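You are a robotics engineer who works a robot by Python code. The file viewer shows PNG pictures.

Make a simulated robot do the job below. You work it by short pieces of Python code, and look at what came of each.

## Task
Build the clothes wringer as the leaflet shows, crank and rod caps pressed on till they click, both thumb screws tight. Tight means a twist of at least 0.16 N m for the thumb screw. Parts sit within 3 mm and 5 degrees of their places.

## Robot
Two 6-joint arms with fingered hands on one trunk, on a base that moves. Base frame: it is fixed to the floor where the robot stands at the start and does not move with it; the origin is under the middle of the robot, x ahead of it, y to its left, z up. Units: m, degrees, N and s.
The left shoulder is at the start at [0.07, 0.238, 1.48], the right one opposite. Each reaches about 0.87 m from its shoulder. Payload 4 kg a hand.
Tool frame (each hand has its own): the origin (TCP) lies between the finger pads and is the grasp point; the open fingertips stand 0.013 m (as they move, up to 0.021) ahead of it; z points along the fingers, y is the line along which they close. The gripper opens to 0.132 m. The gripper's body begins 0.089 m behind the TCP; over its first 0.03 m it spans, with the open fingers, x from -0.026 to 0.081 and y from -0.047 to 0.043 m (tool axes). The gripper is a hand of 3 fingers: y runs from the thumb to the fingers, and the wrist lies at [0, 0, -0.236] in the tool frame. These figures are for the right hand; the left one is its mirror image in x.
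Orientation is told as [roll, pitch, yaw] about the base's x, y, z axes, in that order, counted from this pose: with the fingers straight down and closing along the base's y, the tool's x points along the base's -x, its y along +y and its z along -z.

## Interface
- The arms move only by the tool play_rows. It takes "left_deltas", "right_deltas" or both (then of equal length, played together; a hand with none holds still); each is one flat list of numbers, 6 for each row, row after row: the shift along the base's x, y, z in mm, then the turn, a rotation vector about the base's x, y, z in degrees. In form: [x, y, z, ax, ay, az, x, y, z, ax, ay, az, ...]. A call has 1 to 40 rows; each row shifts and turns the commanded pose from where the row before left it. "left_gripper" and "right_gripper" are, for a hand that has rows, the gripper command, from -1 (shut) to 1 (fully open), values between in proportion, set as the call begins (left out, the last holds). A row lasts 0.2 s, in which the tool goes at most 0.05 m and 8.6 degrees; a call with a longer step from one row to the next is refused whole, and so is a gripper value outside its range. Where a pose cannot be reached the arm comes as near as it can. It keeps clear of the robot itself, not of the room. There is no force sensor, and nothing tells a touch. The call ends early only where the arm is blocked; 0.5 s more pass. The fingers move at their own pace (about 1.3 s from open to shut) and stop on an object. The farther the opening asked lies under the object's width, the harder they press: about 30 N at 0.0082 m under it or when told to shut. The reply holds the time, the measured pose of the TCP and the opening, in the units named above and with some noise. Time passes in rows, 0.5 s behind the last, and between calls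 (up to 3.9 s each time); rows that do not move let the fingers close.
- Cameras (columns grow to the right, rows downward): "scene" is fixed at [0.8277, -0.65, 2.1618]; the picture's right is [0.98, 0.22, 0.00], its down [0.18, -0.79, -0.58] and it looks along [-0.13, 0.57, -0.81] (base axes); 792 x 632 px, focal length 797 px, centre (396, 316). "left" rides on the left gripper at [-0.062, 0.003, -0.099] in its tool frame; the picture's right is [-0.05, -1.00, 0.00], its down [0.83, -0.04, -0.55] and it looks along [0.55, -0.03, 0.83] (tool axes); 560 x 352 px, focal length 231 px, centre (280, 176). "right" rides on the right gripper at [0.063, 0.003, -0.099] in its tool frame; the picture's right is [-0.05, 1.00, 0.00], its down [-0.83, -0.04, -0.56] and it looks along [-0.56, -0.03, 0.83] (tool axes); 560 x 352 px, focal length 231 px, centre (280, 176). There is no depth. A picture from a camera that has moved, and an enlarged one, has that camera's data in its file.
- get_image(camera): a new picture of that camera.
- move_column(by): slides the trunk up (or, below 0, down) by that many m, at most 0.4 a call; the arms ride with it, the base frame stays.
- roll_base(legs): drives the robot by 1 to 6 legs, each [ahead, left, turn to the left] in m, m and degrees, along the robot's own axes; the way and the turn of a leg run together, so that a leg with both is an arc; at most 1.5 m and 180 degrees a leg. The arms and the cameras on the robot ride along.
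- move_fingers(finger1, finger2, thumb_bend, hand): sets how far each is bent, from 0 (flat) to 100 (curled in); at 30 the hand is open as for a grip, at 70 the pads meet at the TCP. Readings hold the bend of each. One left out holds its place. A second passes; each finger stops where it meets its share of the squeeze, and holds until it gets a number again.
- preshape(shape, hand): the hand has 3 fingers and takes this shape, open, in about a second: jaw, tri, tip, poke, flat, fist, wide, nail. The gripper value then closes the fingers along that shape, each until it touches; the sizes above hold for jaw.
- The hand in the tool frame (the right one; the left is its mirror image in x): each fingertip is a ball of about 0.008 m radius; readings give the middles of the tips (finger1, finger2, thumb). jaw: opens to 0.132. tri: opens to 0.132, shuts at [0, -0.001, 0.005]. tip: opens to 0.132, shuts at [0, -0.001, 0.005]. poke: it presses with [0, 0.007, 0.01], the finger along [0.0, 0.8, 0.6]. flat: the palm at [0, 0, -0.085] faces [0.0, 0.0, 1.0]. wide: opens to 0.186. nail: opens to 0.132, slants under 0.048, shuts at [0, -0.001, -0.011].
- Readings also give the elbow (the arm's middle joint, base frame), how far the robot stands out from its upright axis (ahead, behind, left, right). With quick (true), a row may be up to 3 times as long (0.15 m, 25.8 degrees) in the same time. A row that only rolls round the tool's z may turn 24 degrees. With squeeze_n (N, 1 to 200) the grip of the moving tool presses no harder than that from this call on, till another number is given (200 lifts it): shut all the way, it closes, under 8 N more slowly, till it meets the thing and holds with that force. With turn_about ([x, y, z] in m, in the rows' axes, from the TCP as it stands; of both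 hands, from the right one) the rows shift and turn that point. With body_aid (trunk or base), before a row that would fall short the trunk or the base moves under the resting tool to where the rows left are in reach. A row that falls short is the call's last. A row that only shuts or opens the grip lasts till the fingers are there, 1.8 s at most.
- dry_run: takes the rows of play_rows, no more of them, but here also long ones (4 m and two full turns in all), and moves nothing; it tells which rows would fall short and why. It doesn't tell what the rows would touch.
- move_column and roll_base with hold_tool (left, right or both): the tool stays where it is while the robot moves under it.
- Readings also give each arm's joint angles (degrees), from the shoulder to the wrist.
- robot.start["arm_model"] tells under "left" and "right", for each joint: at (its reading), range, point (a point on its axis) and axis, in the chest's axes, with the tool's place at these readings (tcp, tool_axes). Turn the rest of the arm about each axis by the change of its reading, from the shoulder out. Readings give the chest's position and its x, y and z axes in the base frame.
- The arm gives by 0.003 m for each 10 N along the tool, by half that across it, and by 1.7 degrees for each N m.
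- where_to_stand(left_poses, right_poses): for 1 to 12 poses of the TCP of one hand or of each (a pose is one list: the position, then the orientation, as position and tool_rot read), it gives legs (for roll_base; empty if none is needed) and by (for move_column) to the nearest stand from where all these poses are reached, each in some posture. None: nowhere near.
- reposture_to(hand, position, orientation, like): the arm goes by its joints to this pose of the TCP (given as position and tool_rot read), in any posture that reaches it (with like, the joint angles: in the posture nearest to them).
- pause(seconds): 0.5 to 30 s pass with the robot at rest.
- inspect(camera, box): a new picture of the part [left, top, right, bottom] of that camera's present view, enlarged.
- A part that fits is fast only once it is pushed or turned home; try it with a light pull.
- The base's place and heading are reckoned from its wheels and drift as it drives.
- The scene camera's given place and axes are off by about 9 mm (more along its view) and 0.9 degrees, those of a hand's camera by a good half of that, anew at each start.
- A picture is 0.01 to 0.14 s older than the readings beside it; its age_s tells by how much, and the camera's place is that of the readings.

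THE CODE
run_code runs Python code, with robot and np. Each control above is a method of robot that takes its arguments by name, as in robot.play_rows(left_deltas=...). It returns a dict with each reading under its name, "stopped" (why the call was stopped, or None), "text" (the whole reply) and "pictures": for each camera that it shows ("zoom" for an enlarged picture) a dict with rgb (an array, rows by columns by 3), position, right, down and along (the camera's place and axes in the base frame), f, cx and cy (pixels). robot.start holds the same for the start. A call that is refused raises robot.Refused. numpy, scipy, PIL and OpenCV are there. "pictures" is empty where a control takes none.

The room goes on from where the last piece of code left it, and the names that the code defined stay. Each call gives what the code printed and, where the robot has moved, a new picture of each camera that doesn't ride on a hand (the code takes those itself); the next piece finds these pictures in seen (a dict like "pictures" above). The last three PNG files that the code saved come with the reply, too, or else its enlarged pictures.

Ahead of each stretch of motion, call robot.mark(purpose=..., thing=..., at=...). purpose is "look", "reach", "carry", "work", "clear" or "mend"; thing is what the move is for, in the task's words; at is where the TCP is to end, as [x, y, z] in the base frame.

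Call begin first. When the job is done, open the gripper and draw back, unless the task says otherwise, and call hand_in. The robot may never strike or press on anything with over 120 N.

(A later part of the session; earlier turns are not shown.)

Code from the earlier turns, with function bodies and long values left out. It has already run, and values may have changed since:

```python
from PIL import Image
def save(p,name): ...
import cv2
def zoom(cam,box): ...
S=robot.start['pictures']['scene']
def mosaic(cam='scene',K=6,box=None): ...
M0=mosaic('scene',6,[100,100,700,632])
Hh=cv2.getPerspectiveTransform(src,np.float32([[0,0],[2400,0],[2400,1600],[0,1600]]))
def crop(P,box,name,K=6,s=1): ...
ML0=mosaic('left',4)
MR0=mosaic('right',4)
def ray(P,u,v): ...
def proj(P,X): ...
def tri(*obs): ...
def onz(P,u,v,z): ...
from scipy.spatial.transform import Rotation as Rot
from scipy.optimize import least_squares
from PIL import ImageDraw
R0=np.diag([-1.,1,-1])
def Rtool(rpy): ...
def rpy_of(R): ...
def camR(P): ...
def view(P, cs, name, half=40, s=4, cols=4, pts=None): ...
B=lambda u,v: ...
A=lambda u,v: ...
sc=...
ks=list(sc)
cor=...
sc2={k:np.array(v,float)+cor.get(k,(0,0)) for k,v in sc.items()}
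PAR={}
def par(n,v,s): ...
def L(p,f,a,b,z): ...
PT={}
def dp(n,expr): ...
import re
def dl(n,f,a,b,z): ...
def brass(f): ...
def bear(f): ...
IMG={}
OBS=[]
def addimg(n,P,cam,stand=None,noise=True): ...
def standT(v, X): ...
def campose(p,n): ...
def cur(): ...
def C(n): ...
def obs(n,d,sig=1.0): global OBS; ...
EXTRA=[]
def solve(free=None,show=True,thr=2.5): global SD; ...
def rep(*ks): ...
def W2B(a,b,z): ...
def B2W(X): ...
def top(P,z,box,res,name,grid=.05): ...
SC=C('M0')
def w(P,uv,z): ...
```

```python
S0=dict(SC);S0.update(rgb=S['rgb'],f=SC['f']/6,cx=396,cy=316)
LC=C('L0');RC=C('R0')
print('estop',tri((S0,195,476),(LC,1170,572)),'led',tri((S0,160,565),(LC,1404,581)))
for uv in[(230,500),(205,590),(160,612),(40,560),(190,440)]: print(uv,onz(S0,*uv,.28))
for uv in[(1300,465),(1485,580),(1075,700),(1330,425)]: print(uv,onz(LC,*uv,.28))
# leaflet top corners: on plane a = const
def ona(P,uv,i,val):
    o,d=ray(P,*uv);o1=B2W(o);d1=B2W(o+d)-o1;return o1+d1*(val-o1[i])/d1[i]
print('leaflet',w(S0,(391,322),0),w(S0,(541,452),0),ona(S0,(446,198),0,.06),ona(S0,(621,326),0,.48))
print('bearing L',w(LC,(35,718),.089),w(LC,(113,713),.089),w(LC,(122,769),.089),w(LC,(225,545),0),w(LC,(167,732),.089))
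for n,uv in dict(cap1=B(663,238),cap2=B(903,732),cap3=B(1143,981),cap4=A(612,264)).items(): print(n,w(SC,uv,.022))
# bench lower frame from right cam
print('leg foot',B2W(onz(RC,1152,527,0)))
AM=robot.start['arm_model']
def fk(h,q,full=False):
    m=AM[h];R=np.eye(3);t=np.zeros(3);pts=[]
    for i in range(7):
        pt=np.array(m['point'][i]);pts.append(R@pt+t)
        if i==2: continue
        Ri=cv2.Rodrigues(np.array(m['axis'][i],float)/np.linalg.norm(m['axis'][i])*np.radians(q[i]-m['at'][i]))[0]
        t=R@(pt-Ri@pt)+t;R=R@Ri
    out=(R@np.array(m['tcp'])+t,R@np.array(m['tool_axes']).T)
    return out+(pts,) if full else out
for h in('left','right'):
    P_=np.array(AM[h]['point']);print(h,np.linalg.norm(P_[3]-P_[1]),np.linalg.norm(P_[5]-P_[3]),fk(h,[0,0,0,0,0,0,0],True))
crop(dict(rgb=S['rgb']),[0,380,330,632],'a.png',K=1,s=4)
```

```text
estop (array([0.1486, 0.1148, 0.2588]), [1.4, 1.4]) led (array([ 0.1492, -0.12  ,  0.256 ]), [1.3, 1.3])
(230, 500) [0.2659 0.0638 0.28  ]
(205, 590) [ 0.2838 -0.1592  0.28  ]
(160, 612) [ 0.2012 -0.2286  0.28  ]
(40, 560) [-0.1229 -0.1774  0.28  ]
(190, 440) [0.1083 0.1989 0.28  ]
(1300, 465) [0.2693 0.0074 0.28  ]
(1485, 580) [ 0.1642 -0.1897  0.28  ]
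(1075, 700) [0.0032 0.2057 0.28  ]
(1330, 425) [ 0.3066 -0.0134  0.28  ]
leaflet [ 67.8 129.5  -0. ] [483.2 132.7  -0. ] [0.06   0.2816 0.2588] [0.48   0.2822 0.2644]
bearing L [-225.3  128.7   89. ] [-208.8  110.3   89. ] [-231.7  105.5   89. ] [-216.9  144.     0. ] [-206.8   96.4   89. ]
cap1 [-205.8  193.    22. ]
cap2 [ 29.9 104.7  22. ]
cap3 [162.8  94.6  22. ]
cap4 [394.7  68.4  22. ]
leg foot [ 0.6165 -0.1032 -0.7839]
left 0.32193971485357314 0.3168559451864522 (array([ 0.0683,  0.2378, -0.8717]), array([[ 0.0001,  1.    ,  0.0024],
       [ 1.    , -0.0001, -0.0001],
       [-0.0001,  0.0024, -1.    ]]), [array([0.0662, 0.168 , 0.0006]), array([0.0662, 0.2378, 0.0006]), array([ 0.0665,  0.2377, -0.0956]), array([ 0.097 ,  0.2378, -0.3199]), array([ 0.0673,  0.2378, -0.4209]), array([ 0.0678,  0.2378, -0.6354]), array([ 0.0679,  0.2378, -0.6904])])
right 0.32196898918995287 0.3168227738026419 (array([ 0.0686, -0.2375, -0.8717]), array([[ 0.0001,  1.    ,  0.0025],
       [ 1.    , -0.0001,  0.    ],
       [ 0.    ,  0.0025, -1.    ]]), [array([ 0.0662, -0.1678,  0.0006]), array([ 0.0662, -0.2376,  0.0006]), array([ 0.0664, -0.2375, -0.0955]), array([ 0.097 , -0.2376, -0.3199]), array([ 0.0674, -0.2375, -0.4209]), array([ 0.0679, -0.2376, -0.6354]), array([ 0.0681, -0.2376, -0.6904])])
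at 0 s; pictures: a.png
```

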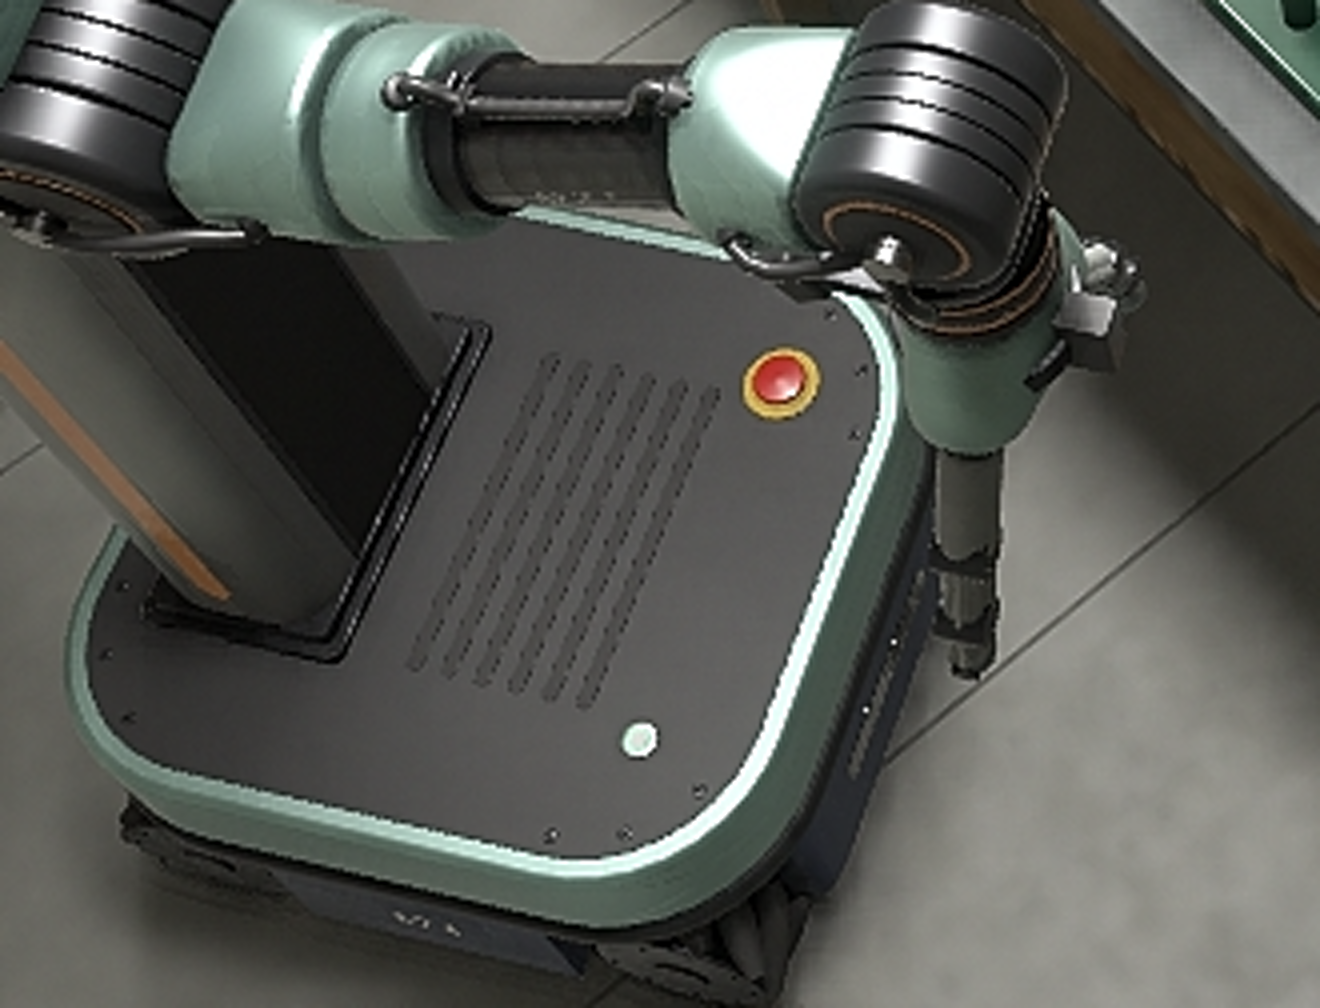

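```python
def Rx(a): c,s=np.cos(np.radians(a)),np.sin(np.radians(a));return np.array([[1,0,0],[0,c,-s],[0,s,c]])
def Ry(a): c,s=np.cos(np.radians(a)),np.sin(np.radians(a));return np.array([[c,0,s],[0,1,0],[-s,0,c]])
def Rz(a): c,s=np.cos(np.radians(a)),np.sin(np.radians(a));return np.array([[c,-s,0],[s,c,0],[0,0,1]])
U_=np.array([.0308,0,-.3205]);F_=np.array([-.0292,0,-.3155]);RT0=np.array([[0,1,0],[1,0,0],[0,0,-1.]])
LIM=np.array([[-66,170],[-23,147],[2,144],[-164,164],[-115,115],[-172,172]],float)
lu,lf=np.linalg.norm(U_),np.linalg.norm(F_);off=np.degrees(np.arctan2(.0308,.3205)+np.arctan2(.0292,.3155))
MY=np.diag([1,-1,1.]);MX=np.diag([-1,1,1.])
def ikw(h,w):
    d=np.linalg.norm(w);c=(d*d-lu*lu-lf*lf)/(2*lu*lf)
    if abs(c)>1: return None
    q4=np.degrees(np.arccos(c))+off;v=U_+Ry(-q4)@F_
    s=w[1]/-v[2]
    if abs(s)>1: return None
    q2=np.degrees(np.arcsin(s));v2=Rx(q2)@v
    q1=np.degrees(np.arctan2(w[0],-w[2])-np.arctan2(v2[0],-v2[2]))
    return q1,q2,q4
def ik(h,pos,R):
    # chest coords; returns q (6) for the branch with q6<0, and margin
    if h=='right': pos=MY@pos;R=MY@R@MX
    w=pos-.236*R[:,2]-[.0662,.2378,.0006];r=ikw(h,w)
    if r is None: return None,-99
    q1,q2,q4=r;Q=(Ry(-q1)@Rx(q2)@Ry(-q4)).T@R@RT0.T
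    q6=-np.degrees(np.arccos(np.clip(Q[2,2],-1,1)));q5=np.degrees(np.arctan2(Q[1,2],Q[0,2]));q7=np.degrees(np.arctan2(Q[2,1],-Q[2,0]))
    q=np.array([q1,q2,q4,q5,q6,q7]);m=np.minimum(q-LIM[:,0],LIM[:,1]-q);m[2]=min(m[2],q4-off-18);m[1]=min(m[1],80-q2)
    return q,m[:5].min()
for h in('left','right'):
    print(ik(h,np.array(AM[h]['tcp']),np.array(AM[h]['tool_axes']).T),AM[h]['at'])
ZT=cur()['zt']
def ikW(h,stand,zc,pos,R):
    Rh=Rz(stand[2]);return ik(h,Rh.T@(np.array(pos)+[0,0,ZT]-[stand[0],stand[1],zc]),Rh.T@R)
T=dict(bL=(-.21,.10,.075),bR=(.325,-.094,.075),blue=(-.46,.225,.035),white=(-.46,.14,.035),crank=(-.11,.165,.012),crankT=(.2,.03,.11),board=(.397,-.017,.012),boardT=(0,-.078,.14),peg1=(-.045,.27,.04),peg2=(.01,.27,.04),pegT=(-.068,-.078,.16),pegT2=(.068,-.078,.16),br1=(-.025,.149,.015),br2=(.325,.068,.015),sp1=(-.53,.067,.03),sp2=(-.465,.066,.03),tb=(.586,.072,.015),cap1=(-.206,.193,.015),cap2=(.03,.105,.015),cap3=(.163,.095,.015),cap4=(.395,.068,.015),sc1=(-.15,.27,.05),TL=(-.15,0,.28),TC=(0,0,.27),TR=(.15,0,.28))
ZC=np.arange(1.15,1.495,.02)
def feas(h,stand,pos,R=R0,mm=3):
    z=[zc for zc in ZC if ikW(h,stand,zc,pos,R)[1]>mm]
    return (round(min(z),2),round(max(z),2)) if z else None
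res=[]
for hd in range(15,100,10):
  for a0 in np.arange(-.3,.35,.05):
    for b0 in np.arange(-.58,-.33,.04):
        st=(a0,b0,hd);f={k:any(ikW('left',st,zc,v,R0)[1]>3 for zc in(1.2,1.3,1.36,1.42,1.49)) for k,v in T.items()}
        res.append((sum(f.values()),st,[k for k in f if not f[k]]))
res.sort(key=lambda x:-x[0])
for r in res[:25]: print(r[0],np.round(r[1],2),r[2])
print('shelf',ona(RC,(1190,660),1,-.085),ona(RC,(1205,690),0,.61),ona(RC,(1335,772),0,.61))
```

```text
(array([  13.4641,  -10.6469,   92.462 ,  -10.7646, -105.6484,   89.5278]), np.float64(9.351600485741415)) [13.49, -10.62, 0.0, 92.48, -10.74, -105.83, 89.53]
(array([  22.5649,   -6.412 ,   85.7256,   -6.2567, -108.0876,  -89.5669]), np.float64(6.912439232573902)) [22.58, -6.36, 0.0, 85.75, -6.21, -108.27, -89.57]
22 [-0.1  -0.38 25.  ] ['tb', 'TL', 'TR']
21 [-0.05 -0.46 35.  ] ['blue', 'tb', 'TL', 'TR']
21 [-0.05 -0.42 35.  ] ['sp1', 'tb', 'TL', 'TR']
20 [-0.25 -0.46 15.  ] ['board', 'br2', 'tb', 'cap4', 'TL']
20 [-0.2  -0.46 15.  ] ['blue', 'board', 'tb', 'cap4', 'TL']
20 [-0.15 -0.42 15.  ] ['sp1', 'tb', 'TL', 'TC', 'TR']
20 [-0.15 -0.38 15.  ] ['blue', 'sp2', 'tb', 'TL', 'TR']
20 [-0.2 -0.5 25. ] ['board', 'br2', 'tb', 'cap4', 'TL']
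20 [-0.15 -0.42 25.  ] ['board', 'tb', 'cap4', 'TL', 'TR']
20 [-0.15 -0.38 25.  ] ['tb', 'cap4', 'TL', 'TC', 'TR']
20 [-0.1 -0.5 25. ] ['sp2', 'tb', 'cap4', 'TL', 'TC']
20 [-0.1  -0.46 25.  ] ['sp1', 'tb', 'cap4', 'TL', 'TR']
20 [-0.1  -0.42 25.  ] ['blue', 'sp1', 'tb', 'TL', 'TR']
20 [-0.05 -0.42 25.  ] ['white', 'tb', 'TL', 'TC', 'TR']
20 [-0.   -0.54 45.  ] ['blue', 'tb', 'cap4', 'TL', 'TR']
20 [-0.  -0.5 45. ] ['blue', 'tb', 'cap4', 'TL', 'TR']
20 [-0.   -0.42 45.  ] ['bR', 'board', 'tb', 'TL', 'TR']
20 [ 0.05 -0.5  45.  ] ['blue', 'sp1', 'tb', 'TL', 'TR']
19 [-0.3 -0.5 15. ] ['bR', 'board', 'br2', 'tb', 'cap4', 'TL']
19 [-0.3  -0.46 15.  ] ['bR', 'board', 'br2', 'tb', 'cap4', 'TL']
19 [-0.25 -0.5  15.  ] ['blue', 'board', 'br2', 'tb', 'cap4', 'TL']
19 [-0.25 -0.42 15.  ] ['board', 'br2', 'tb', 'cap4', 'TL', 'TR']
19 [-0.2  -0.42 15.  ] ['board', 'sp2', 'tb', 'cap4', 'TL', 'TR']
19 [-0.15 -0.5  15.  ] ['blue', 'sp2', 'tb', 'cap4', 'TL', 'TC']
19 [-0.1  -0.46 15.  ] ['blue', 'sp1', 'sp2', 'tb', 'TL', 'TC']
shelf [ 0.5956 -0.085  -0.43  ] [ 0.61   -0.0585 -0.4168] [ 0.61    0.098  -0.3933]
at 0 s; pictures: none, as the robot has not moved
```

```python
print('max tcp height over table (mm), rows lateral, cols forward')
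fw=np.arange(-.1,.6,.04);print('     ',' '.join('%4d'%round(f*1000) for f in fw))
for lat in np.arange(.52,-.22,-.04):
    row=[]
    for f in fw:
        zs=[z for z in np.arange(.1,.4,.005) if ik('left',np.array([.0662+f,.2378+lat,z+ZT-1.492]),R0)[1]>1.5]
        row.append('%4d'%round(max(zs)*1000) if zs else '   .')
    print('%4d '%round(lat*1000),' '.join(row))
view(M0,[B(913,170),B(1002,250),B(1093,350),B(663,255),B(903,755),B(1143,1003),(780+435,720+378),(780+1165,720+515),B(868,412),A(474,150),A(150,390),B(825,810)],'a.png',half=75,s=3,cols=4)
```

```text
max tcp height over table (mm), rows lateral, cols forward
      -100  -60  -20   20   60  100  140  180  220  260  300  340  380  420  460  500  540  580
 520   165  170  175  185  190  200  220  245  285  345  400  400    .    .    .    .    .    .
 480   130  135  140  150  160  170  190  215  245  295  375  400  400    .    .    .    .    .
 440   105  110  120  130  145  155  170  190  220  265  325  400  400  400    .    .    .    .
 400     .    .  100  115  130  140  155  175  205  245  300  400  400  400  400    .    .    .
 360     .    .    .  100  120  135  145  170  195  235  285  380  400  400  400  400    .    .
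 320     .    .    .    .  115  130  145  165  195  230  285  375  400  400  400  400    .    .
 280     .    .    .    .  115  135  150  170  195  235  290  385  400  400  395  400  400    .
 240     .    .    .  100  120  145  160  180  210  250  305  400  400  375  370  390  400    .
 200     .    .    .  105  130  155  175  195  225  270  340  400  375  345  350  370  400  400
 160     .    .    .  115  150  180  195  220  255  305  400  390  330  320  330  350  390  400
 120     .    .    .  135  175  210  230  255  300  370  400  310  295  300  310  335  375  400
  80     .    .  105  155  215  240  265  300  355  330  285  275  275  285  300  325  360  400
  40     .    .  115  180  220  230  255  285  280  260  255  255  260  275  290  320  355  400
   0     .    .  120  190  215  230  250  270  260  250  245  250  255  270  290  315  355  400
 -40     .    .  115  180  190  205  220  250  280  260  255  255  260  275  290  320  355  400
 -80     .    .    .    .    .    .  110  125  150  180  225  275  275  285  300  325  360  400
-120     .    .    .    .    .    .    .    .    .    .  120  155  205  275  310  335  375  400
-160     .    .    .    .    .    .    .    .    .    .    .    .  115  165  225  325  390  400
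-200     .    .    .    .    .    .    .    .    .    .    .    .    .    .  140  200  295  400
at 0 s; pictures: a.png
```

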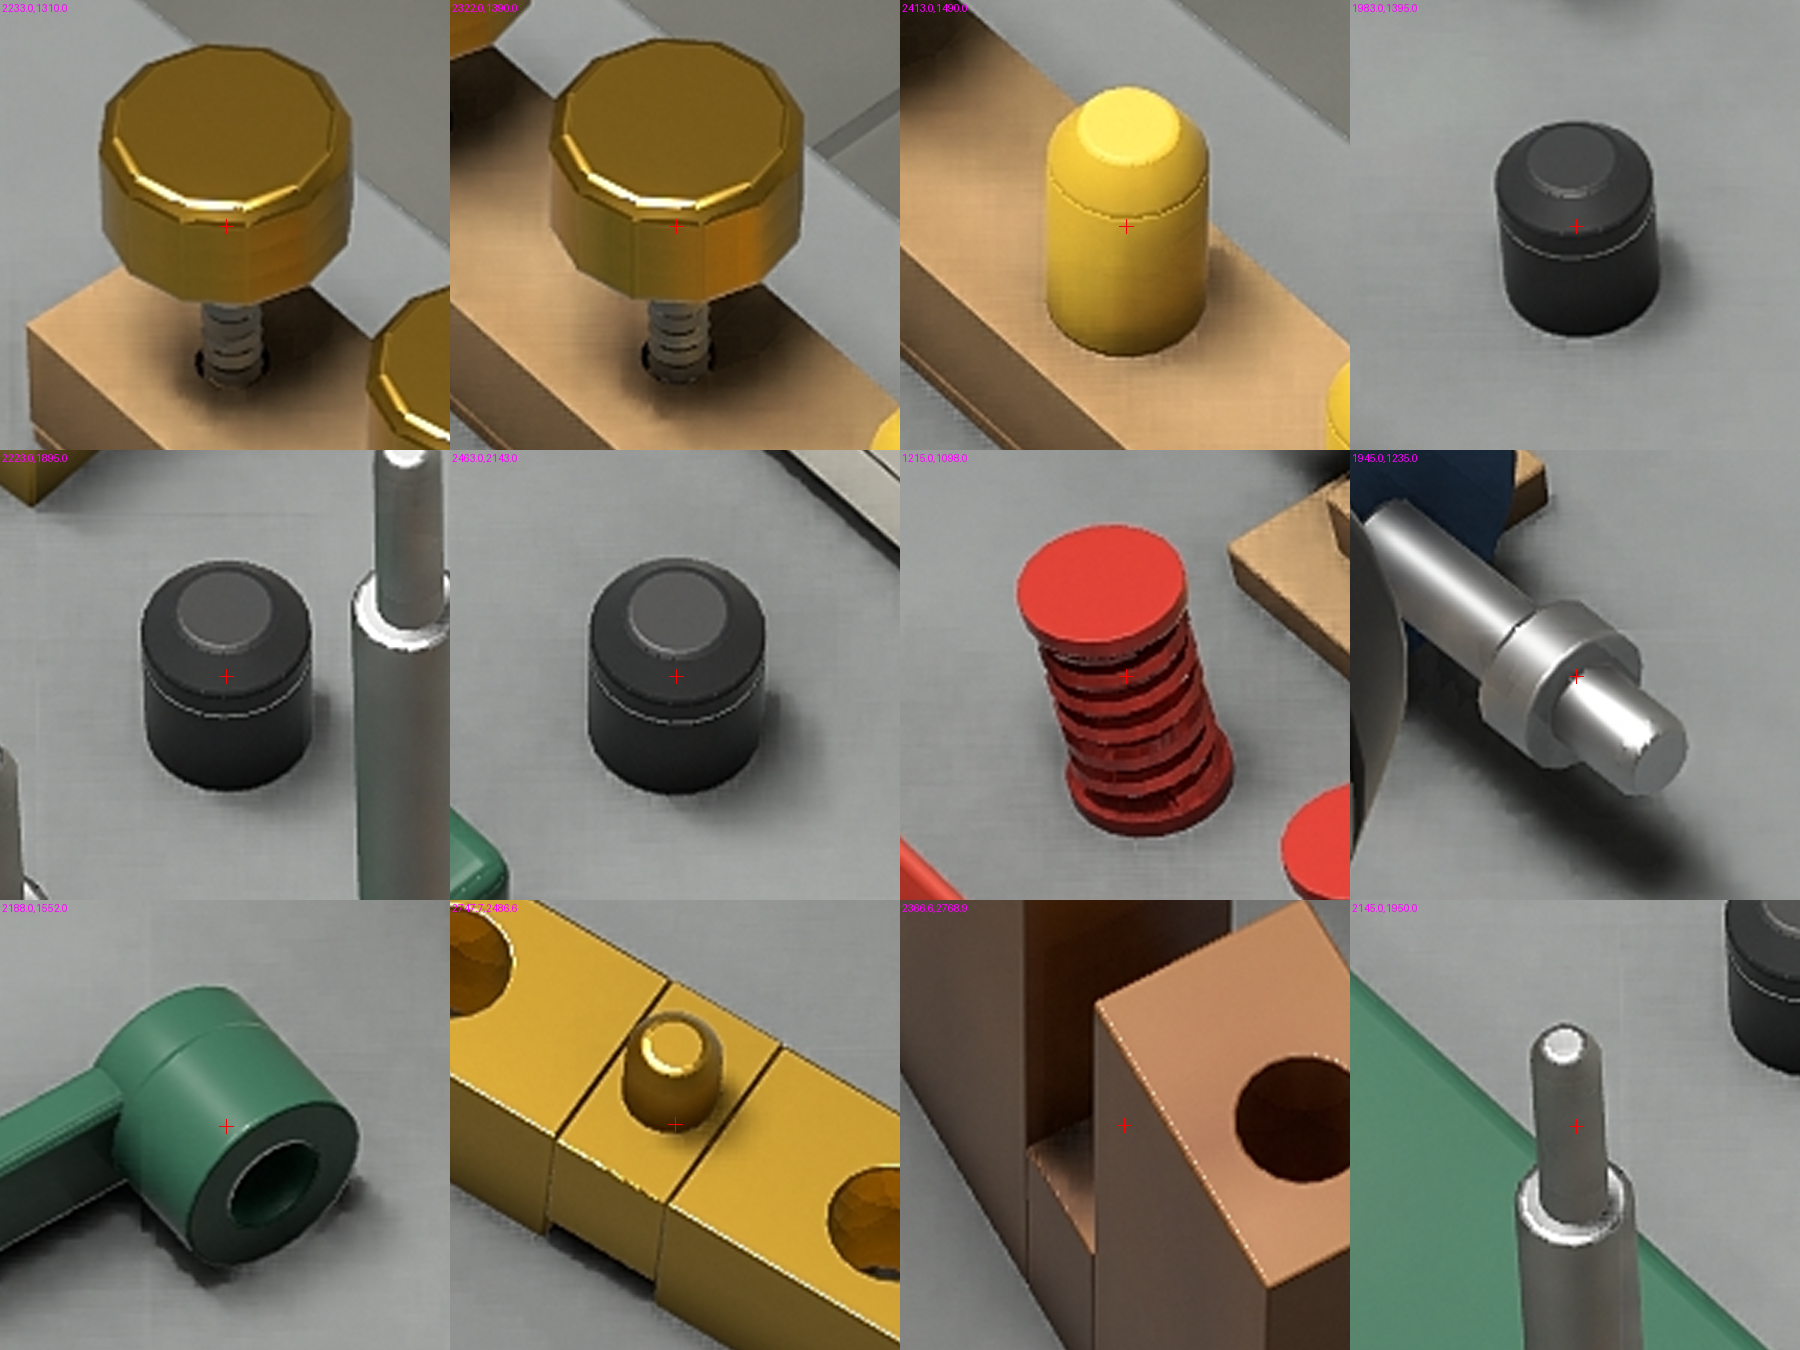

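```python
def tl(c,x,y,half=75,s=3):  # tile px -> image px
    n=2*half*s;x%=n;y%=n
    return np.array([round(c[0])-half-.5+(x+.5)/s,round(c[1])-half-.5+(y+.5)/s])
def vert(P,bot,top_,z0=0):
    X=onz(P,*bot,cur()['zt']+z0);hs=np.arange(-.05,.3,.0001);e=np.linalg.norm(proj(P,X+hs[:,None]*[0,0,1])-top_,axis=1)
    return (B2W(X)*1000).round(1),round(hs[e.argmin()]*1000,1),e.min().round(1),'mm/px',round(((X-P['position'])@P['along'])/P['f']*1000,4)
c=B(1143,1003);print('cap3',vert(SC,tl(c,677,723),tl(c,677,612)),176/3)
c=B(903,755);print('cap2',vert(SC,tl(c,229,723),tl(c,225,610)),170/3)
c=B(663,255);print('cap1',vert(SC,tl(c,1582,277),tl(c,1571,160)),158/3)
c=(780+435,720+378);print('spring',vert(SC,tl(c,1150,778),tl(c,1102,584)),168/3)
c=B(913,170);print('rack',vert(SC,np.array(B(849,237)),np.array(B(848,203))))
for zr in(.02,):
  print('screw1',vert(SC,tl(c,232,362),tl(c,225,122),zr),252/3,'shank',60/3,'hole',76/3)
  print('  knob bottom',vert(SC,tl(c,232,362),tl(c,227,212),zr))
  c=B(1002,250);print('screw2',vert(SC,tl(c,679,356),tl(c,677,118),zr))
  c=B(1093,350);print('peg1',vert(SC,tl(c,1126,295),tl(c,1129,124),zr),162/3)
c=A(150,390);print('slot',vert(SC,tl(c,1028,1280),tl(c,1028,1150)),w(SC,tl(c,1095,1001),.089),w(SC,A(121,321),.089))
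c=A(474,150);print('brass notch',vert(SC,tl(c,546,1236),tl(c,549,1221)),w(SC,tl(c,556,1136),.0216),w(SC,tl(c,668,1203),.0216),'pin dia px',100/3)
print('rod tip dia',71/3,'rod',122/3,((W2B(.15,-.028,.22)-SC['position'])@SC['along'])/SC['f']*1000)
print('bearing hole',186/4*((W2B(.35,-.1,.089)-SC['position'])@SC['along'])/SC['f']*1000,'brass hole',157/4*((W2B(-.02,.12,.02)-SC['position'])@SC['along'])/SC['f']*1000,'board hole',114/4*((W2B(.46,-.02,.01)-SC['position'])@SC['along'])/SC['f']*1000,'tb hole',123/4*((W2B(.58,-.08,.01)-SC['position'])@SC['along'])/SC['f']*1000,'post pin',90/4*((W2B(.1,-.08,.115)-SC['position'])@SC['along'])/SC['f']*1000)
print('board thick',vert(SC,np.array(A(655,713))+[-2,14.5],sc2['bd_a']),'tb thick',vert(SC,np.array(A(779,1056)),np.array(A(781,1043))))
c=(780+1165,720+515)
for z in(.03,.035): print('blue end',w(SC,tl(c,1660,762),z),w(SC,tl(c,1583,702),z),w(SC,tl(c,1390,525),z),w(SC,(780+628,720+95),z),'white',w(SC,(780+468,720+188),z))
Image.fromarray(L[1100:1560,1630:2340] if False else cv2.resize(cv2.warpPerspective(M0['rgb'],Hh,(2400,1600),flags=cv2.INTER_CUBIC)[1100:1570,1000:2340],None,fx=1.5,fy=1.5,interpolation=cv2.INTER_CUBIC)).save('a.png')
```

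```text
cap3 (array([163.7,  94.4,  -0. ]), np.float64(22.7), np.float64(1.2), 'mm/px', np.float64(0.3407)) 58.666666666666664
cap2 (array([ 30.3, 104.1,  -0. ]), np.float64(22.3), np.float64(0.1), 'mm/px', np.float64(0.3537)) 56.666666666666664
cap1 (array([-208.2,  194.3,   -0. ]), np.float64(21.9), np.float64(0.1), 'mm/px', np.float64(0.3829)) 52.666666666666664
spring (array([-530.7,   66.4,   -0. ]), np.float64(35.3), np.float64(1.1), 'mm/px', np.float64(0.4013)) 56.0
rack (array([-174.1,  258.1,   -0. ]), np.float64(19.1), np.float64(0.6), 'mm/px', np.float64(0.3852))
screw1 (array([-151.3,  272.2,   20. ]), np.float64(43.7), np.float64(0.0), 'mm/px', np.float64(0.381)) 84.0 shank 20.0 hole 25.333333333333332
  knob bottom (array([-151.3,  272.2,   20. ]), np.float64(27.5), np.float64(0.2), 'mm/px', np.float64(0.381))
screw2 (array([-99.2, 270.1,  20. ]), np.float64(43.6), np.float64(0.0), 'mm/px', np.float64(0.3761))
peg1 (array([-47.4, 268. ,  20. ]), np.float64(31.7), np.float64(0.2), 'mm/px', np.float64(0.3712)) 54.0
slot (array([ 314.6, -103.5,   -0. ]), np.float64(30.3), np.float64(0.3), 'mm/px', np.float64(0.3103)) [ 328.5 -106.9   89. ] [ 314.2 -103.4   89. ]
brass notch (array([318.9,  55. ,  -0. ]), np.float64(3.3), np.float64(0.4), 'mm/px', np.float64(0.3233)) [318.6  55.   21.6] [332.4  58.   21.6] pin dia px 33.333333333333336
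rod tip dia 23.666666666666668 rod 40.666666666666664 0.29455469874342627
bearing hole 13.59709042668114 brass hole 13.980221601530419 board hole 8.622128302146242 tb hole 8.812308544709564 post pin 7.0283378401763565
board thick (array([521.8, -42.1,  -0. ]), np.float64(8.8), np.float64(0.6), 'mm/px', np.float64(0.2968)) tb thick (array([628.3, -95. ,  -0. ]), np.float64(12.5), np.float64(3.5), 'mm/px', np.float64(0.2826))
blue end [-247.9  224.    30. ] [-262.7  223.5   30. ] [-304.   225.4   30. ] [-603.5  216.1   30. ] white [-601.6  134.5   30. ]
blue end [-243.9  221.1   35. ] [-258.7  220.7   35. ] [-299.9  222.5   35. ] [-598.3  213.2   35. ] white [-596.3  132.    35. ]
at 0 s; pictures: none, as the robot has not moved
```

View /workdir/runs/start0/a.png

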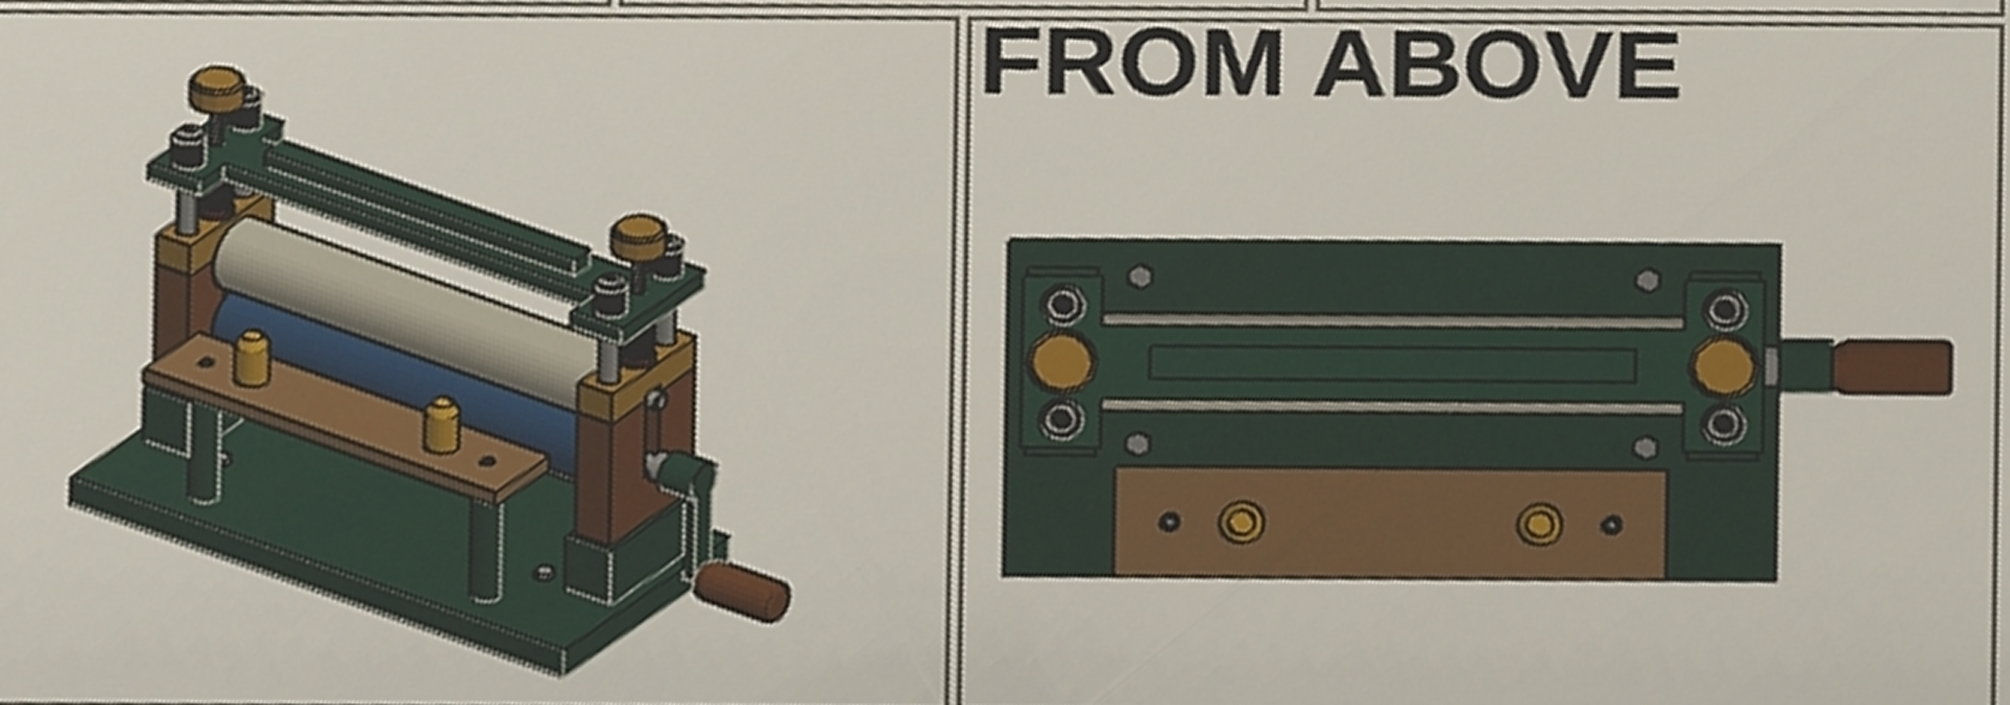

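```python
def RW(yaw,tilt=0,tdir=0):
    # yaw: direction (W, deg) of the left camera's side; tilt: wrist leans by tilt toward direction tdir
    return Rz(tdir)@Ry(tilt)@Rz(-tdir)@Rz(yaw)@R0
for y in(-135,-90,-45,0,45,90,135,180): print(y,ikW('left',(-.08,-.52,45),1.49,(0,0,.2),RW(y))[0].round(0))
REQ=dict(bL=((-.214,.077,.072),RW(-78,30,-78)),bLT=((-.15,-.025,.325),RW(-90,30,-90)),bLT0=((-.15,-.025,.13),RW(-90,30,-90)),
 blue=((-.435,.218,.035),R0),white=((-.435,.137,.035),R0),crank=((-.145,.135,.015),R0),crankT=((.25,.065,.1),R0),boardT=((0,-.078,.15),R0),peg1=((-.047,.268,.04),R0),peg2=((.005,.266,.04),R0),pegT=((-.068,-.078,.17),R0),pegT2=((.068,-.078,.17),R0),
 sp1=((-.53,.067,.03),R0),cap3=((.163,.095,.015),R0),sc1=((-.15,.272,.055),R0),TL=((-.15,0,.285),R0),TLF=((-.15,-.028,.265),R0),TC=((0,0,.265),R0),TR=((.15,0,.285),R0),TRF=((.15,-.028,.265),R0))
res=[]
for hd in range(35,70,5):
  for a0 in np.arange(-.25,.1,.025):
    for b0 in np.arange(-.58,-.40,.02):
        st=(a0,b0,hd);f={k:max(ikW('left',st,zc,*v)[1] for zc in(1.2,1.3,1.4,1.492)) for k,v in REQ.items()}
        res.append((sum(min(v,4) if v>-20 else -20 for v in f.values()),st,{k:round(v) for k,v in f.items() if v<4}))
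res.sort(key=lambda x:-x[0])
for r in res[:15]: print(round(r[0],1),np.round(r[1],3),r[2])
```

```text
-135 [   2.   14.  100.   15. -102.  -87.]
-90 [   2.   14.  100.   15. -102.  -42.]
-45 [   2.   14.  100.   15. -102.    3.]
0 [   2.   14.  100.   15. -102.   48.]
45 [   2.   14.  100.   15. -102.   93.]
90 [   2.   14.  100.   15. -102.  138.]
135 [   2.   14.  100.   15. -102. -177.]
180 [   2.   14.  100.   15. -102. -132.]
71.7 [-0.125 -0.5   45.   ] {'bLT': -1, 'TC': 1}
71.6 [-0.2  -0.48 35.  ] {'bLT': -1, 'TC': 1}
71.5 [-0.15 -0.48 45.  ] {'bLT': -1, 'TC': 1}
71.2 [-0.175 -0.48  40.   ] {'bLT': -1, 'TC': 1}
70.5 [-0.075 -0.5   50.   ] {'bLT': -2, 'TC': 0}
70.5 [-0.1  -0.52 45.  ] {'bLT': 0, 'peg2': 1, 'TC': 2}
70.3 [-0.1 -0.5 50. ] {'bLT': 0, 'peg2': 2, 'TC': 1}
70.1 [-0.025 -0.5   55.   ] {'bLT': -1, 'TC': 0, 'TR': 4, 'TRF': 4}
69.9 [-0.1 -0.5 45. ] {'bLT': -3, 'TC': 1, 'TR': 4}
69.2 [-0.15 -0.5  40.  ] {'bLT': -2, 'blue': 2, 'TC': 1}
69.1 [-0.2  -0.46 35.  ] {'bLT': -3, 'TC': 0}
69.1 [-0.175 -0.5   35.   ] {'bLT': -2, 'TL': 1, 'TC': 2}
68.9 [-0.175 -0.46  40.   ] {'bLT': -3, 'TC': 0}
68.8 [-0.175 -0.48  35.   ] {'bLT': -4, 'TL': 3, 'TC': 1}
68.7 [-0.125 -0.48  45.   ] {'bLT': -3, 'TC': 0}
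at 0 s; pictures: none, as the robot has not moved
```

```python
REQ.update(bLT=((-.15,-.025,.305),RW(-90,30,-90)),bR=((.30,-.088,.06),RW(166,30,166)),bRT=((.15,-.025,.305),RW(-90,30,-90)),bRT0=((.15,-.025,.12),RW(-90,30,-90)),board=((.397,-.017,.012),R0),br2=((.325,.068,.015),R0),cap4=((.395,.068,.015),R0),tb=((.586,.072,.02),R0),cap1=((-.208,.194,.015),R0),cap2=((.03,.104,.015),R0),br1=((-.025,.149,.015),R0))
def table(sts,keys=None):
    print('%8s'%'',*['%12s'%('%.2f %.2f %d'%s) for s in sts])
    for k,v in REQ.items():
        if keys and k not in keys: continue
        row=[]
        for st in sts:
            z=[zc for zc in np.arange(1.132,1.495,.02) if ikW('left',st,zc,*v)[1]>2]
            row.append('%14s'%('%.2f-%.2f'%(min(z),max(z)) if z else '(%d)'%max(ikW('left',st,zc,*v)[1] for zc in(1.2,1.3,1.4,1.492))))
        print('%8s'%k,*row)
table([(-.253,-.485,35),(-.2,-.485,35),(-.1,-.485,35),(0,-.485,35),(.1,-.485,35),(.2,-.485,35),(.3,-.485,35),(0,-.6,35),(.1,-.6,50)])
print(ikW('left',(-.253,-.485,35),1.48,*REQ['bLT']))
```

```text
-0.25 -0.48 35 -0.20 -0.48 35 -0.10 -0.48 35 0.00 -0.48 35 0.10 -0.48 35 0.20 -0.48 35 0.30 -0.48 35 0.00 -0.60 35 0.10 -0.60 50
      bL      1.15-1.49      1.27-1.49      1.37-1.49      1.43-1.49      1.47-1.49      1.49-1.49      1.45-1.47      1.41-1.49      1.37-1.49
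     bLT      1.45-1.49            (1)          (-99)          (-99)          (-99)          (-99)          (-99)          (-99)          (-99)
    bLT0      1.27-1.49      1.33-1.49      1.37-1.49      1.49-1.49           (-8)          (-15)          (-14)      1.47-1.49      1.45-1.49
    blue      1.33-1.45      1.35-1.43      1.33-1.37      1.27-1.27          (-99)          (-99)          (-99)          (-99)          (-99)
   white      1.39-1.49      1.39-1.49      1.39-1.47      1.37-1.39          (-99)          (-99)          (-99)          (-99)          (-99)
   crank      1.13-1.49      1.13-1.49      1.29-1.49      1.35-1.49      1.37-1.49      1.37-1.45      1.35-1.37      1.27-1.39      1.13-1.35
  crankT          (-99)      1.13-1.21      1.25-1.43      1.31-1.49      1.29-1.49      1.27-1.49      1.39-1.49      1.23-1.43      1.25-1.43
  boardT      1.39-1.49      1.41-1.49      1.39-1.49      1.37-1.49      1.47-1.49          (-99)          (-99)      1.41-1.49      1.35-1.49
    peg1      1.13-1.25      1.13-1.31      1.13-1.37      1.17-1.39      1.27-1.39      1.31-1.37      1.29-1.29          (-99)          (-99)
    peg2      1.13-1.15      1.13-1.25      1.13-1.35      1.13-1.39      1.25-1.41      1.29-1.39      1.31-1.33          (-99)          (-99)
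    pegT      1.43-1.49      1.41-1.49      1.35-1.49      1.47-1.49          (-99)          (-99)          (-99)      1.49-1.49      1.45-1.49
   pegT2      1.39-1.49      1.41-1.49      1.43-1.49      1.37-1.49      1.43-1.49          (-99)          (-99)      1.29-1.49      1.33-1.49
     sp1      1.43-1.49      1.43-1.49      1.41-1.45      1.35-1.35          (-99)          (-99)          (-99)          (-99)          (-99)
    cap3      1.13-1.19      1.13-1.29      1.21-1.41      1.21-1.49      1.13-1.49      1.29-1.49      1.37-1.49      1.15-1.37      1.15-1.35
     sc1      1.13-1.35      1.13-1.39      1.19-1.41      1.29-1.41      1.31-1.37      1.29-1.29          (-99)          (-99)          (-99)
      TL      1.47-1.49      1.45-1.49          (-99)          (-99)          (-99)          (-99)          (-99)          (-99)          (-99)
     TLF      1.47-1.49      1.41-1.49          (-99)          (-99)          (-99)          (-99)          (-99)          (-99)          (-99)
      TC      1.49-1.49            (1)      1.43-1.49          (-99)          (-99)          (-99)          (-99)      1.49-1.49      1.37-1.49
      TR      1.43-1.49      1.47-1.49            (0)            (0)      1.45-1.49          (-99)          (-99)      1.45-1.49      1.49-1.49
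     TRF      1.41-1.49      1.45-1.49            (1)            (0)      1.41-1.49          (-99)          (-99)      1.45-1.49      1.49-1.49
      bR      1.13-1.33      1.13-1.41      1.13-1.49      1.15-1.49      1.13-1.49      1.27-1.49      1.37-1.49      1.13-1.49      1.15-1.49
     bRT           (-3)           (-4)           (-3)      1.47-1.49            (1)          (-99)          (-99)      1.43-1.49      1.41-1.49
    bRT0      1.43-1.49      1.43-1.49      1.39-1.49      1.27-1.49      1.31-1.49      1.35-1.49      1.47-1.49      1.25-1.49      1.21-1.49
   board          (-99)          (-99)          (-99)      1.17-1.35      1.23-1.47      1.25-1.49      1.19-1.49      1.13-1.23      1.13-1.27
     br2          (-99)          (-99)      1.13-1.21      1.19-1.37      1.23-1.47      1.19-1.49      1.23-1.49      1.13-1.23      1.13-1.23
    cap4          (-99)          (-99)          (-99)      1.13-1.27      1.21-1.41      1.23-1.49      1.13-1.49          (-99)          (-99)
      tb          (-99)          (-99)          (-99)          (-99)          (-99)      1.13-1.29      1.21-1.43          (-99)          (-99)
    cap1      1.13-1.45      1.21-1.45      1.31-1.47      1.33-1.45      1.35-1.41      1.31-1.33          (-15)      1.21-1.27      1.13-1.15
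    cap2      1.19-1.39      1.21-1.43      1.17-1.49      1.21-1.49      1.33-1.49      1.37-1.49      1.39-1.49      1.13-1.43      1.13-1.39
     br1      1.17-1.39      1.19-1.43      1.13-1.49      1.27-1.49      1.33-1.49      1.37-1.49      1.37-1.45      1.13-1.37      1.13-1.33
(array([-19.4608,  -9.0329, 137.761 , -31.3664, -95.9602, -49.0339]), np.float64(6.23899561303466))
at 0 s; pictures: none, as the robot has not moved
```

```python
G=dict(bR=REQ['bR'],bRT=((.15,-.025,.30),RW(-90,25,-90)),blue=((-.435,.218,.035),RW(0,8,-90)),white=REQ['white'],TC=((0,0,.262),R0),crank=REQ['crank'],crankT=REQ['crankT'],board=REQ['board'],boardT=((0,-.078,.14),R0),peg1=REQ['peg1'],peg2=REQ['peg2'],pegT=((-.068,-.078,.16),R0),br2=REQ['br2'],TR=((.15,0,.258),R0))
res=[]
for hd in range(20,56,3):
  for a0 in np.arange(-.16,.08,.02):
    for b0 in np.arange(-.58,-.40,.015):
        st=(a0,b0,hd);f={k:max(ikW('left',st,zc,*v)[1] for zc in((1.492,) if 'T' in k and k!='crankT' else (1.15,1.2,1.25,1.3,1.35,1.4))) for k,v in G.items()}
        res.append((sum(min(v,3) if v>-20 else -20 for v in f.values()),st,{k:round(v,1) for k,v in f.items() if v<3}))
res.sort(key=lambda x:-x[0])
for r in res[:12]: print(round(r[0],1),np.round(r[1],3),{k:float(v) for k,v in r[2].items()})
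```

```text
42 [-0.12  -0.505 26.   ] {}
42 [-0.1  -0.52 26.  ] {}
42 [-0.1   -0.505 26.   ] {}
42 [-0.1  -0.52 29.  ] {}
42 [-0.1   -0.505 29.   ] {}
42 [-0.1  -0.49 29.  ] {}
42 [-0.08 -0.52 29.  ] {}
42 [-0.08  -0.505 29.   ] {}
42 [-0.1  -0.49 32.  ] {}
42 [-0.08 -0.52 32.  ] {}
42 [-0.08  -0.505 32.   ] {}
42 [-0.08 -0.49 32.  ] {}
at 0 s; pictures: none, as the robot has not moved
```

```python
ST={'r':robot.start,'stand':None}
def upd(r):
    ST['r']=dict(ST['r']);ST['r'].update({k:v for k,v in r.items() if k!='pictures'})
    if r.get('stopped'): print('STOPPED:',r['stopped'])
    return r
def O2W():
    p=cur();x,y,t=p['W'];Rw=Rz(np.degrees(t)).T;tw=-Rw@[x,y,p['zt']]
    if ST['stand']:
        Rs,o=standT(p[ST['stand']],np.zeros(3));return Rw@Rs,Rw@o+tw
    return Rw,tw
def RV(v): return Rot.from_rotvec(np.radians(v)).as_matrix()
def RP(v): return RV([-v[5],v[4],0])@Rz(v[3])@R0   # v=(a,b,z mm,yaw,lean_a,lean_b)
def PV(a,b,z,yaw,tilt=0,tdir=0): return np.array([a,b,z,yaw,tilt*np.cos(np.radians(tdir)),tilt*np.sin(np.radians(tdir))],float)
def toolW(h='left',r=None):
    r=r or ST['r'];Rw,tw=O2W();return Rw@np.array(r[h+'_position'])+tw,Rw@Rtool(r[h+'_tool_rot'])
def tovec(p,R,yaw0):
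    u=-R[:,2];n=np.hypot(u[0],u[1]);t=np.degrees(np.arctan2(n,u[2]));l=u[:2]/max(n,1e-9)*t
    Y=RV([-l[1],l[0],0]).T@R@R0.T;y=np.degrees(np.arctan2(Y[1,0],Y[0,0]));y+=360*round((yaw0-y)/360)
    return np.array([*(p*1000),y,*l])
def now(h='left'):
    p,R=toolW(h);q7=ST['r'][h+'_joint angles'][6];hd=ST['r']['robot x, y, heading'][2]+34.7
    return tovec(p,R,q7-85+hd if h=='left' else hd)
def chestW():
    Rw,tw=O2W();return Rw@np.array(ST['r']['chest position'])+tw,Rw@np.array(ST['r']['chest axes']).T
def ikv(v,dz=0,h='left'):
    c,Rc=chestW();return ik(h,Rc.T@(v[:3]/1000-c-[0,0,dz]),Rc.T@RP(v))
def curve(wp,rad=40):
    wp=[np.array(x,float) for x in wp];sc_=np.array([1,1,1,2,2,2]);pts=[wp[0]]
    for i in range(1,len(wp)-1):
        d0,d1=wp[i]-wp[i-1],wp[i+1]-wp[i];l0,l1=np.linalg.norm(d0*sc_),np.linalg.norm(d1*sc_);r=rad[i-1] if np.ndim(rad) else rad
        A_,B_=wp[i]-d0*min(r/l0,.5 if i>1 else .9),wp[i]+d1*min(r/l1,.5 if i<len(wp)-2 else .9)
        pts+=list(np.linspace(pts[-1],A_,40)[1:]);pts+=[(1-t)**2*A_+2*t*(1-t)*wp[i]+t*t*B_ for t in np.linspace(0,1,40)[1:]]
    pts+=list(np.linspace(pts[-1],wp[-1],60)[1:]);return np.array(pts)
def timed(pts,v=40,w=8.0,v0=.35,v1=.2,acc=.12):
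    Rs=Rot.from_matrix([RP(p) for p in pts]);da=np.degrees((Rs[1:]*Rs[:-1].inv()).magnitude());dp_=np.linalg.norm(np.diff(pts[:,:3],axis=0),axis=1)
    s=np.r_[0,np.cumsum(np.maximum(np.maximum(dp_/v,da/w),1e-9))];ss=np.linspace(0,s[-1],400)
    sp=np.minimum(1,np.minimum(np.sqrt(v0**2+2*acc*2*ss),np.sqrt(v1**2+2*acc*1.5*(s[-1]-ss))))
    t=np.r_[0,np.cumsum(np.diff(ss)/(.5*(sp[1:]+sp[:-1])))];n=max(1,int(np.ceil(t[-1])));sk=np.interp(np.linspace(0,t[-1],n+1),t,ss)
    return np.stack([np.interp(sk,s,pts[:,i]) for i in range(6)],1)
def rows_of(P_):
    Rw,_=O2W();rows=[]
    for a,b in zip(P_[:-1],P_[1:]):
        rows+=list(Rw.T@(b[:3]-a[:3]))+list(Rw.T@np.degrees(Rot.from_matrix(RP(b)@RP(a).T).as_rotvec()))
    return [round(float(x),3) for x in rows]
# obstacles (mm, W): name -> (centre, half sizes, yaw) boxes or ('c',a,b,r,z0,z1)
OB={'table':((25,90,-20),(655,230,20),0),'plate':((0,-25,10),(176,80,10),0),'pedL':((-150,0,40),(16,45,20),0),'pedR':((150,0,40),(16,45,20),0),
'rack':((-75,270,10),(100,14,10),-2),'tray':((-415,-25,17),(205,60,17),0),'bL':((-219.5,101.3,44.5),(42,12,44.5),102),'bR':((324.5,-93.8,44.5),(42,12,44.5),-13.8),
'blue':((-435,218,33),(135,23,23),1.3),'white':((-433,137,33),(135,23,23),1.3),'blueshaft':((-270,222,33),(30,8,8),1.3),'board':((396.6,-16.8,4.5),(125,27,4.5),.7),'tb':((585.5,72,10),(168,42,10),90),
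'br1':((-25,148.5,15),(42,12,15),95.4),'br2':((323,68,15),(42,12,15),12),'crank':((-125,165,13),(42,45,13),-8),'leaflet':'leaf'}
for n,(a,b,r,z) in dict(rodLF=(-150,-28,6,237),rodLB=(-150,28,6,237),rodRF=(150,-28,6,237),rodRB=(150,28,6,237),postL=(-100,-78,9,120),postR=(100,-78,9,120),cap1=(-208,194,10,22),cap2=(30,104,10,22),cap3=(164,94,10,22),cap4=(395,68,10,22),sp1=(-531,66,11,35),sp2=(-465,66,11,35),sc1=(-151,272,16,64),sc2=(-99,270,16,64),peg1=(-47,268,10,52),peg2=(5,266,10,52)).items(): OB[n]=('c',a,b,r,0,z)
def sdf(o,X):
    if isinstance(o,str):
        d=np.stack([np.abs(X[:,0]-274)-210,((X[:,2])*.503-(X[:,1]-130)*.864),X[:,2]-264,X[:,1]-440],1)
    elif isinstance(o[0],str): d=np.stack([np.hypot(X[:,0]-o[1],X[:,1]-o[2])-o[3],np.abs(X[:,2]-(o[4]+o[5])/2)-(o[5]-o[4])/2],1)
    else: d=np.abs((X-o[0])@Rz(o[2]))-o[1]
    return np.linalg.norm(np.maximum(d,0),axis=1)+np.minimum(d.max(1),0)
def handpts(wd):
    yt=wd/2+8.5;S_=[]
    for x,sg in((12,1),(-12,1),(0,-1)):
        ch=np.array([[x,sg*yt,5,8.5],[x,sg*(yt+2),-15,11],[x,sg*(.75*yt+.25*32+9),-45,13],[x,sg*32,-95,13]])
        for a,b in zip(ch[:-1],ch[1:]): S_+=list(np.linspace(a,b,4))
    for z in(-112,-135): S_+=[[0,y,z,27] for y in(-19,0,17)]
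    S_+=[[0,0,-165,42],[0,0,-200,42],[0,0,-236,58],[-45,0,-105,14],[-66,3,-108,19]]
    return np.array(S_,float)
def check(P_,wd,held=None,skip=(),dz=0,lim=25):
    H_=handpts(wd)
    if held is not None: H_=np.vstack([H_,held])
    best={};mq=(99,0);q7=[]
    Pf=np.vstack([np.linspace(a,b,4)[:-1] for a,b in zip(P_[:-1],P_[1:])]+[P_[-1:]])
    for i,v in enumerate(Pf):
        X=H_[:,:3]@RP(v).T+v[:3]
        for n,o in OB.items():
            if n in skip: continue
            d=(sdf(o,X)-H_[:,3]).min()
            if d<best.get(n,(lim,))[0]: best[n]=(round(float(d)),round(i/3,1))
    qs=[ikv(v,dz) for v in P_];ms=[m for q,m in qs];k=int(np.argmin(ms))
    print('rows',len(P_)-1,'clear',best,'| joint margin %.1f at %d'%(ms[k],k),None if qs[k][0] is None else qs[k][0].round(0),'q7',[None if q is None else round(q[5]) for q,m in (qs[0],qs[len(qs)//2],qs[-1])])
def plan(wps,rad=40,start=None,**kw): return timed(curve([now() if start is None else start]+list(wps),rad),**kw)
def dry(P_):
    r=robot.dry_run(left_deltas=rows_of(P_));print(r['text'][:600])
def play(P_,wd=None,**kw):
    rows=rows_of(P_)
    if wd is not None: kw['left_gripper']=float(np.clip(2*wd/132-1,-1,1))
    for i in range(0,len(rows),240):
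        r=upd(robot.play_rows(left_deltas=rows[i:i+240],**kw))
        if r.get('stopped'): break
    ST['cmd']=P_[-1].copy();print('at',now().round(1),'err',(now()-P_[-1]).round(1),'grip',r['left_grip_width'],'t',r['time'],'zc',r['chest position'][2]);return r
def mark(purpose,thing,v):
    Rw,tw=O2W();robot.mark(purpose=purpose,thing=thing,at=[round(float(x),4) for x in Rw.T@(np.array(v[:3])/1000-tw)])
def back(v,d): v=v.copy();v[:3]-=RP(v)[:,2]*d;return v
def up(v,dz=0,da=0,db=0,dy=0): return v+[da,db,dz,dy,0,0]
print(now())
g=PV(-219.5+24.6*np.cos(np.radians(102)),101.3+24.6*np.sin(np.radians(102)),64,102,28,102)
pre=back(g,75);print(g,pre)
P1=plan([PV(-90,135,225,75,10,102),pre],rad=120)
check(P1,100);dry(P1);check(plan([g],start=pre),50)
```

```text
[ 48.2171 -70.2062 217.0213  34.834    0.1392  -0.025 ]
[-224.6146  125.3624   64.      102.       -5.8215   27.3881] [-231.9353  159.8034  130.2211  102.       -5.8215   27.3881]
rows 13 clear {} | joint margin -99.0 at 13 None q7 [90, 124, None]
every row is in reach
left fingertips at the last pose, as now bent (base frame): [[0.322, 0.561, 0.905], [0.313, 0.541, 0.916], [0.455, 0.494, 0.911]]
rows 5 clear {'bL': (12, 3.7)} | joint margin -99.0 at 0 None q7 [None, None, None]
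at 0 s; pictures: scene
```

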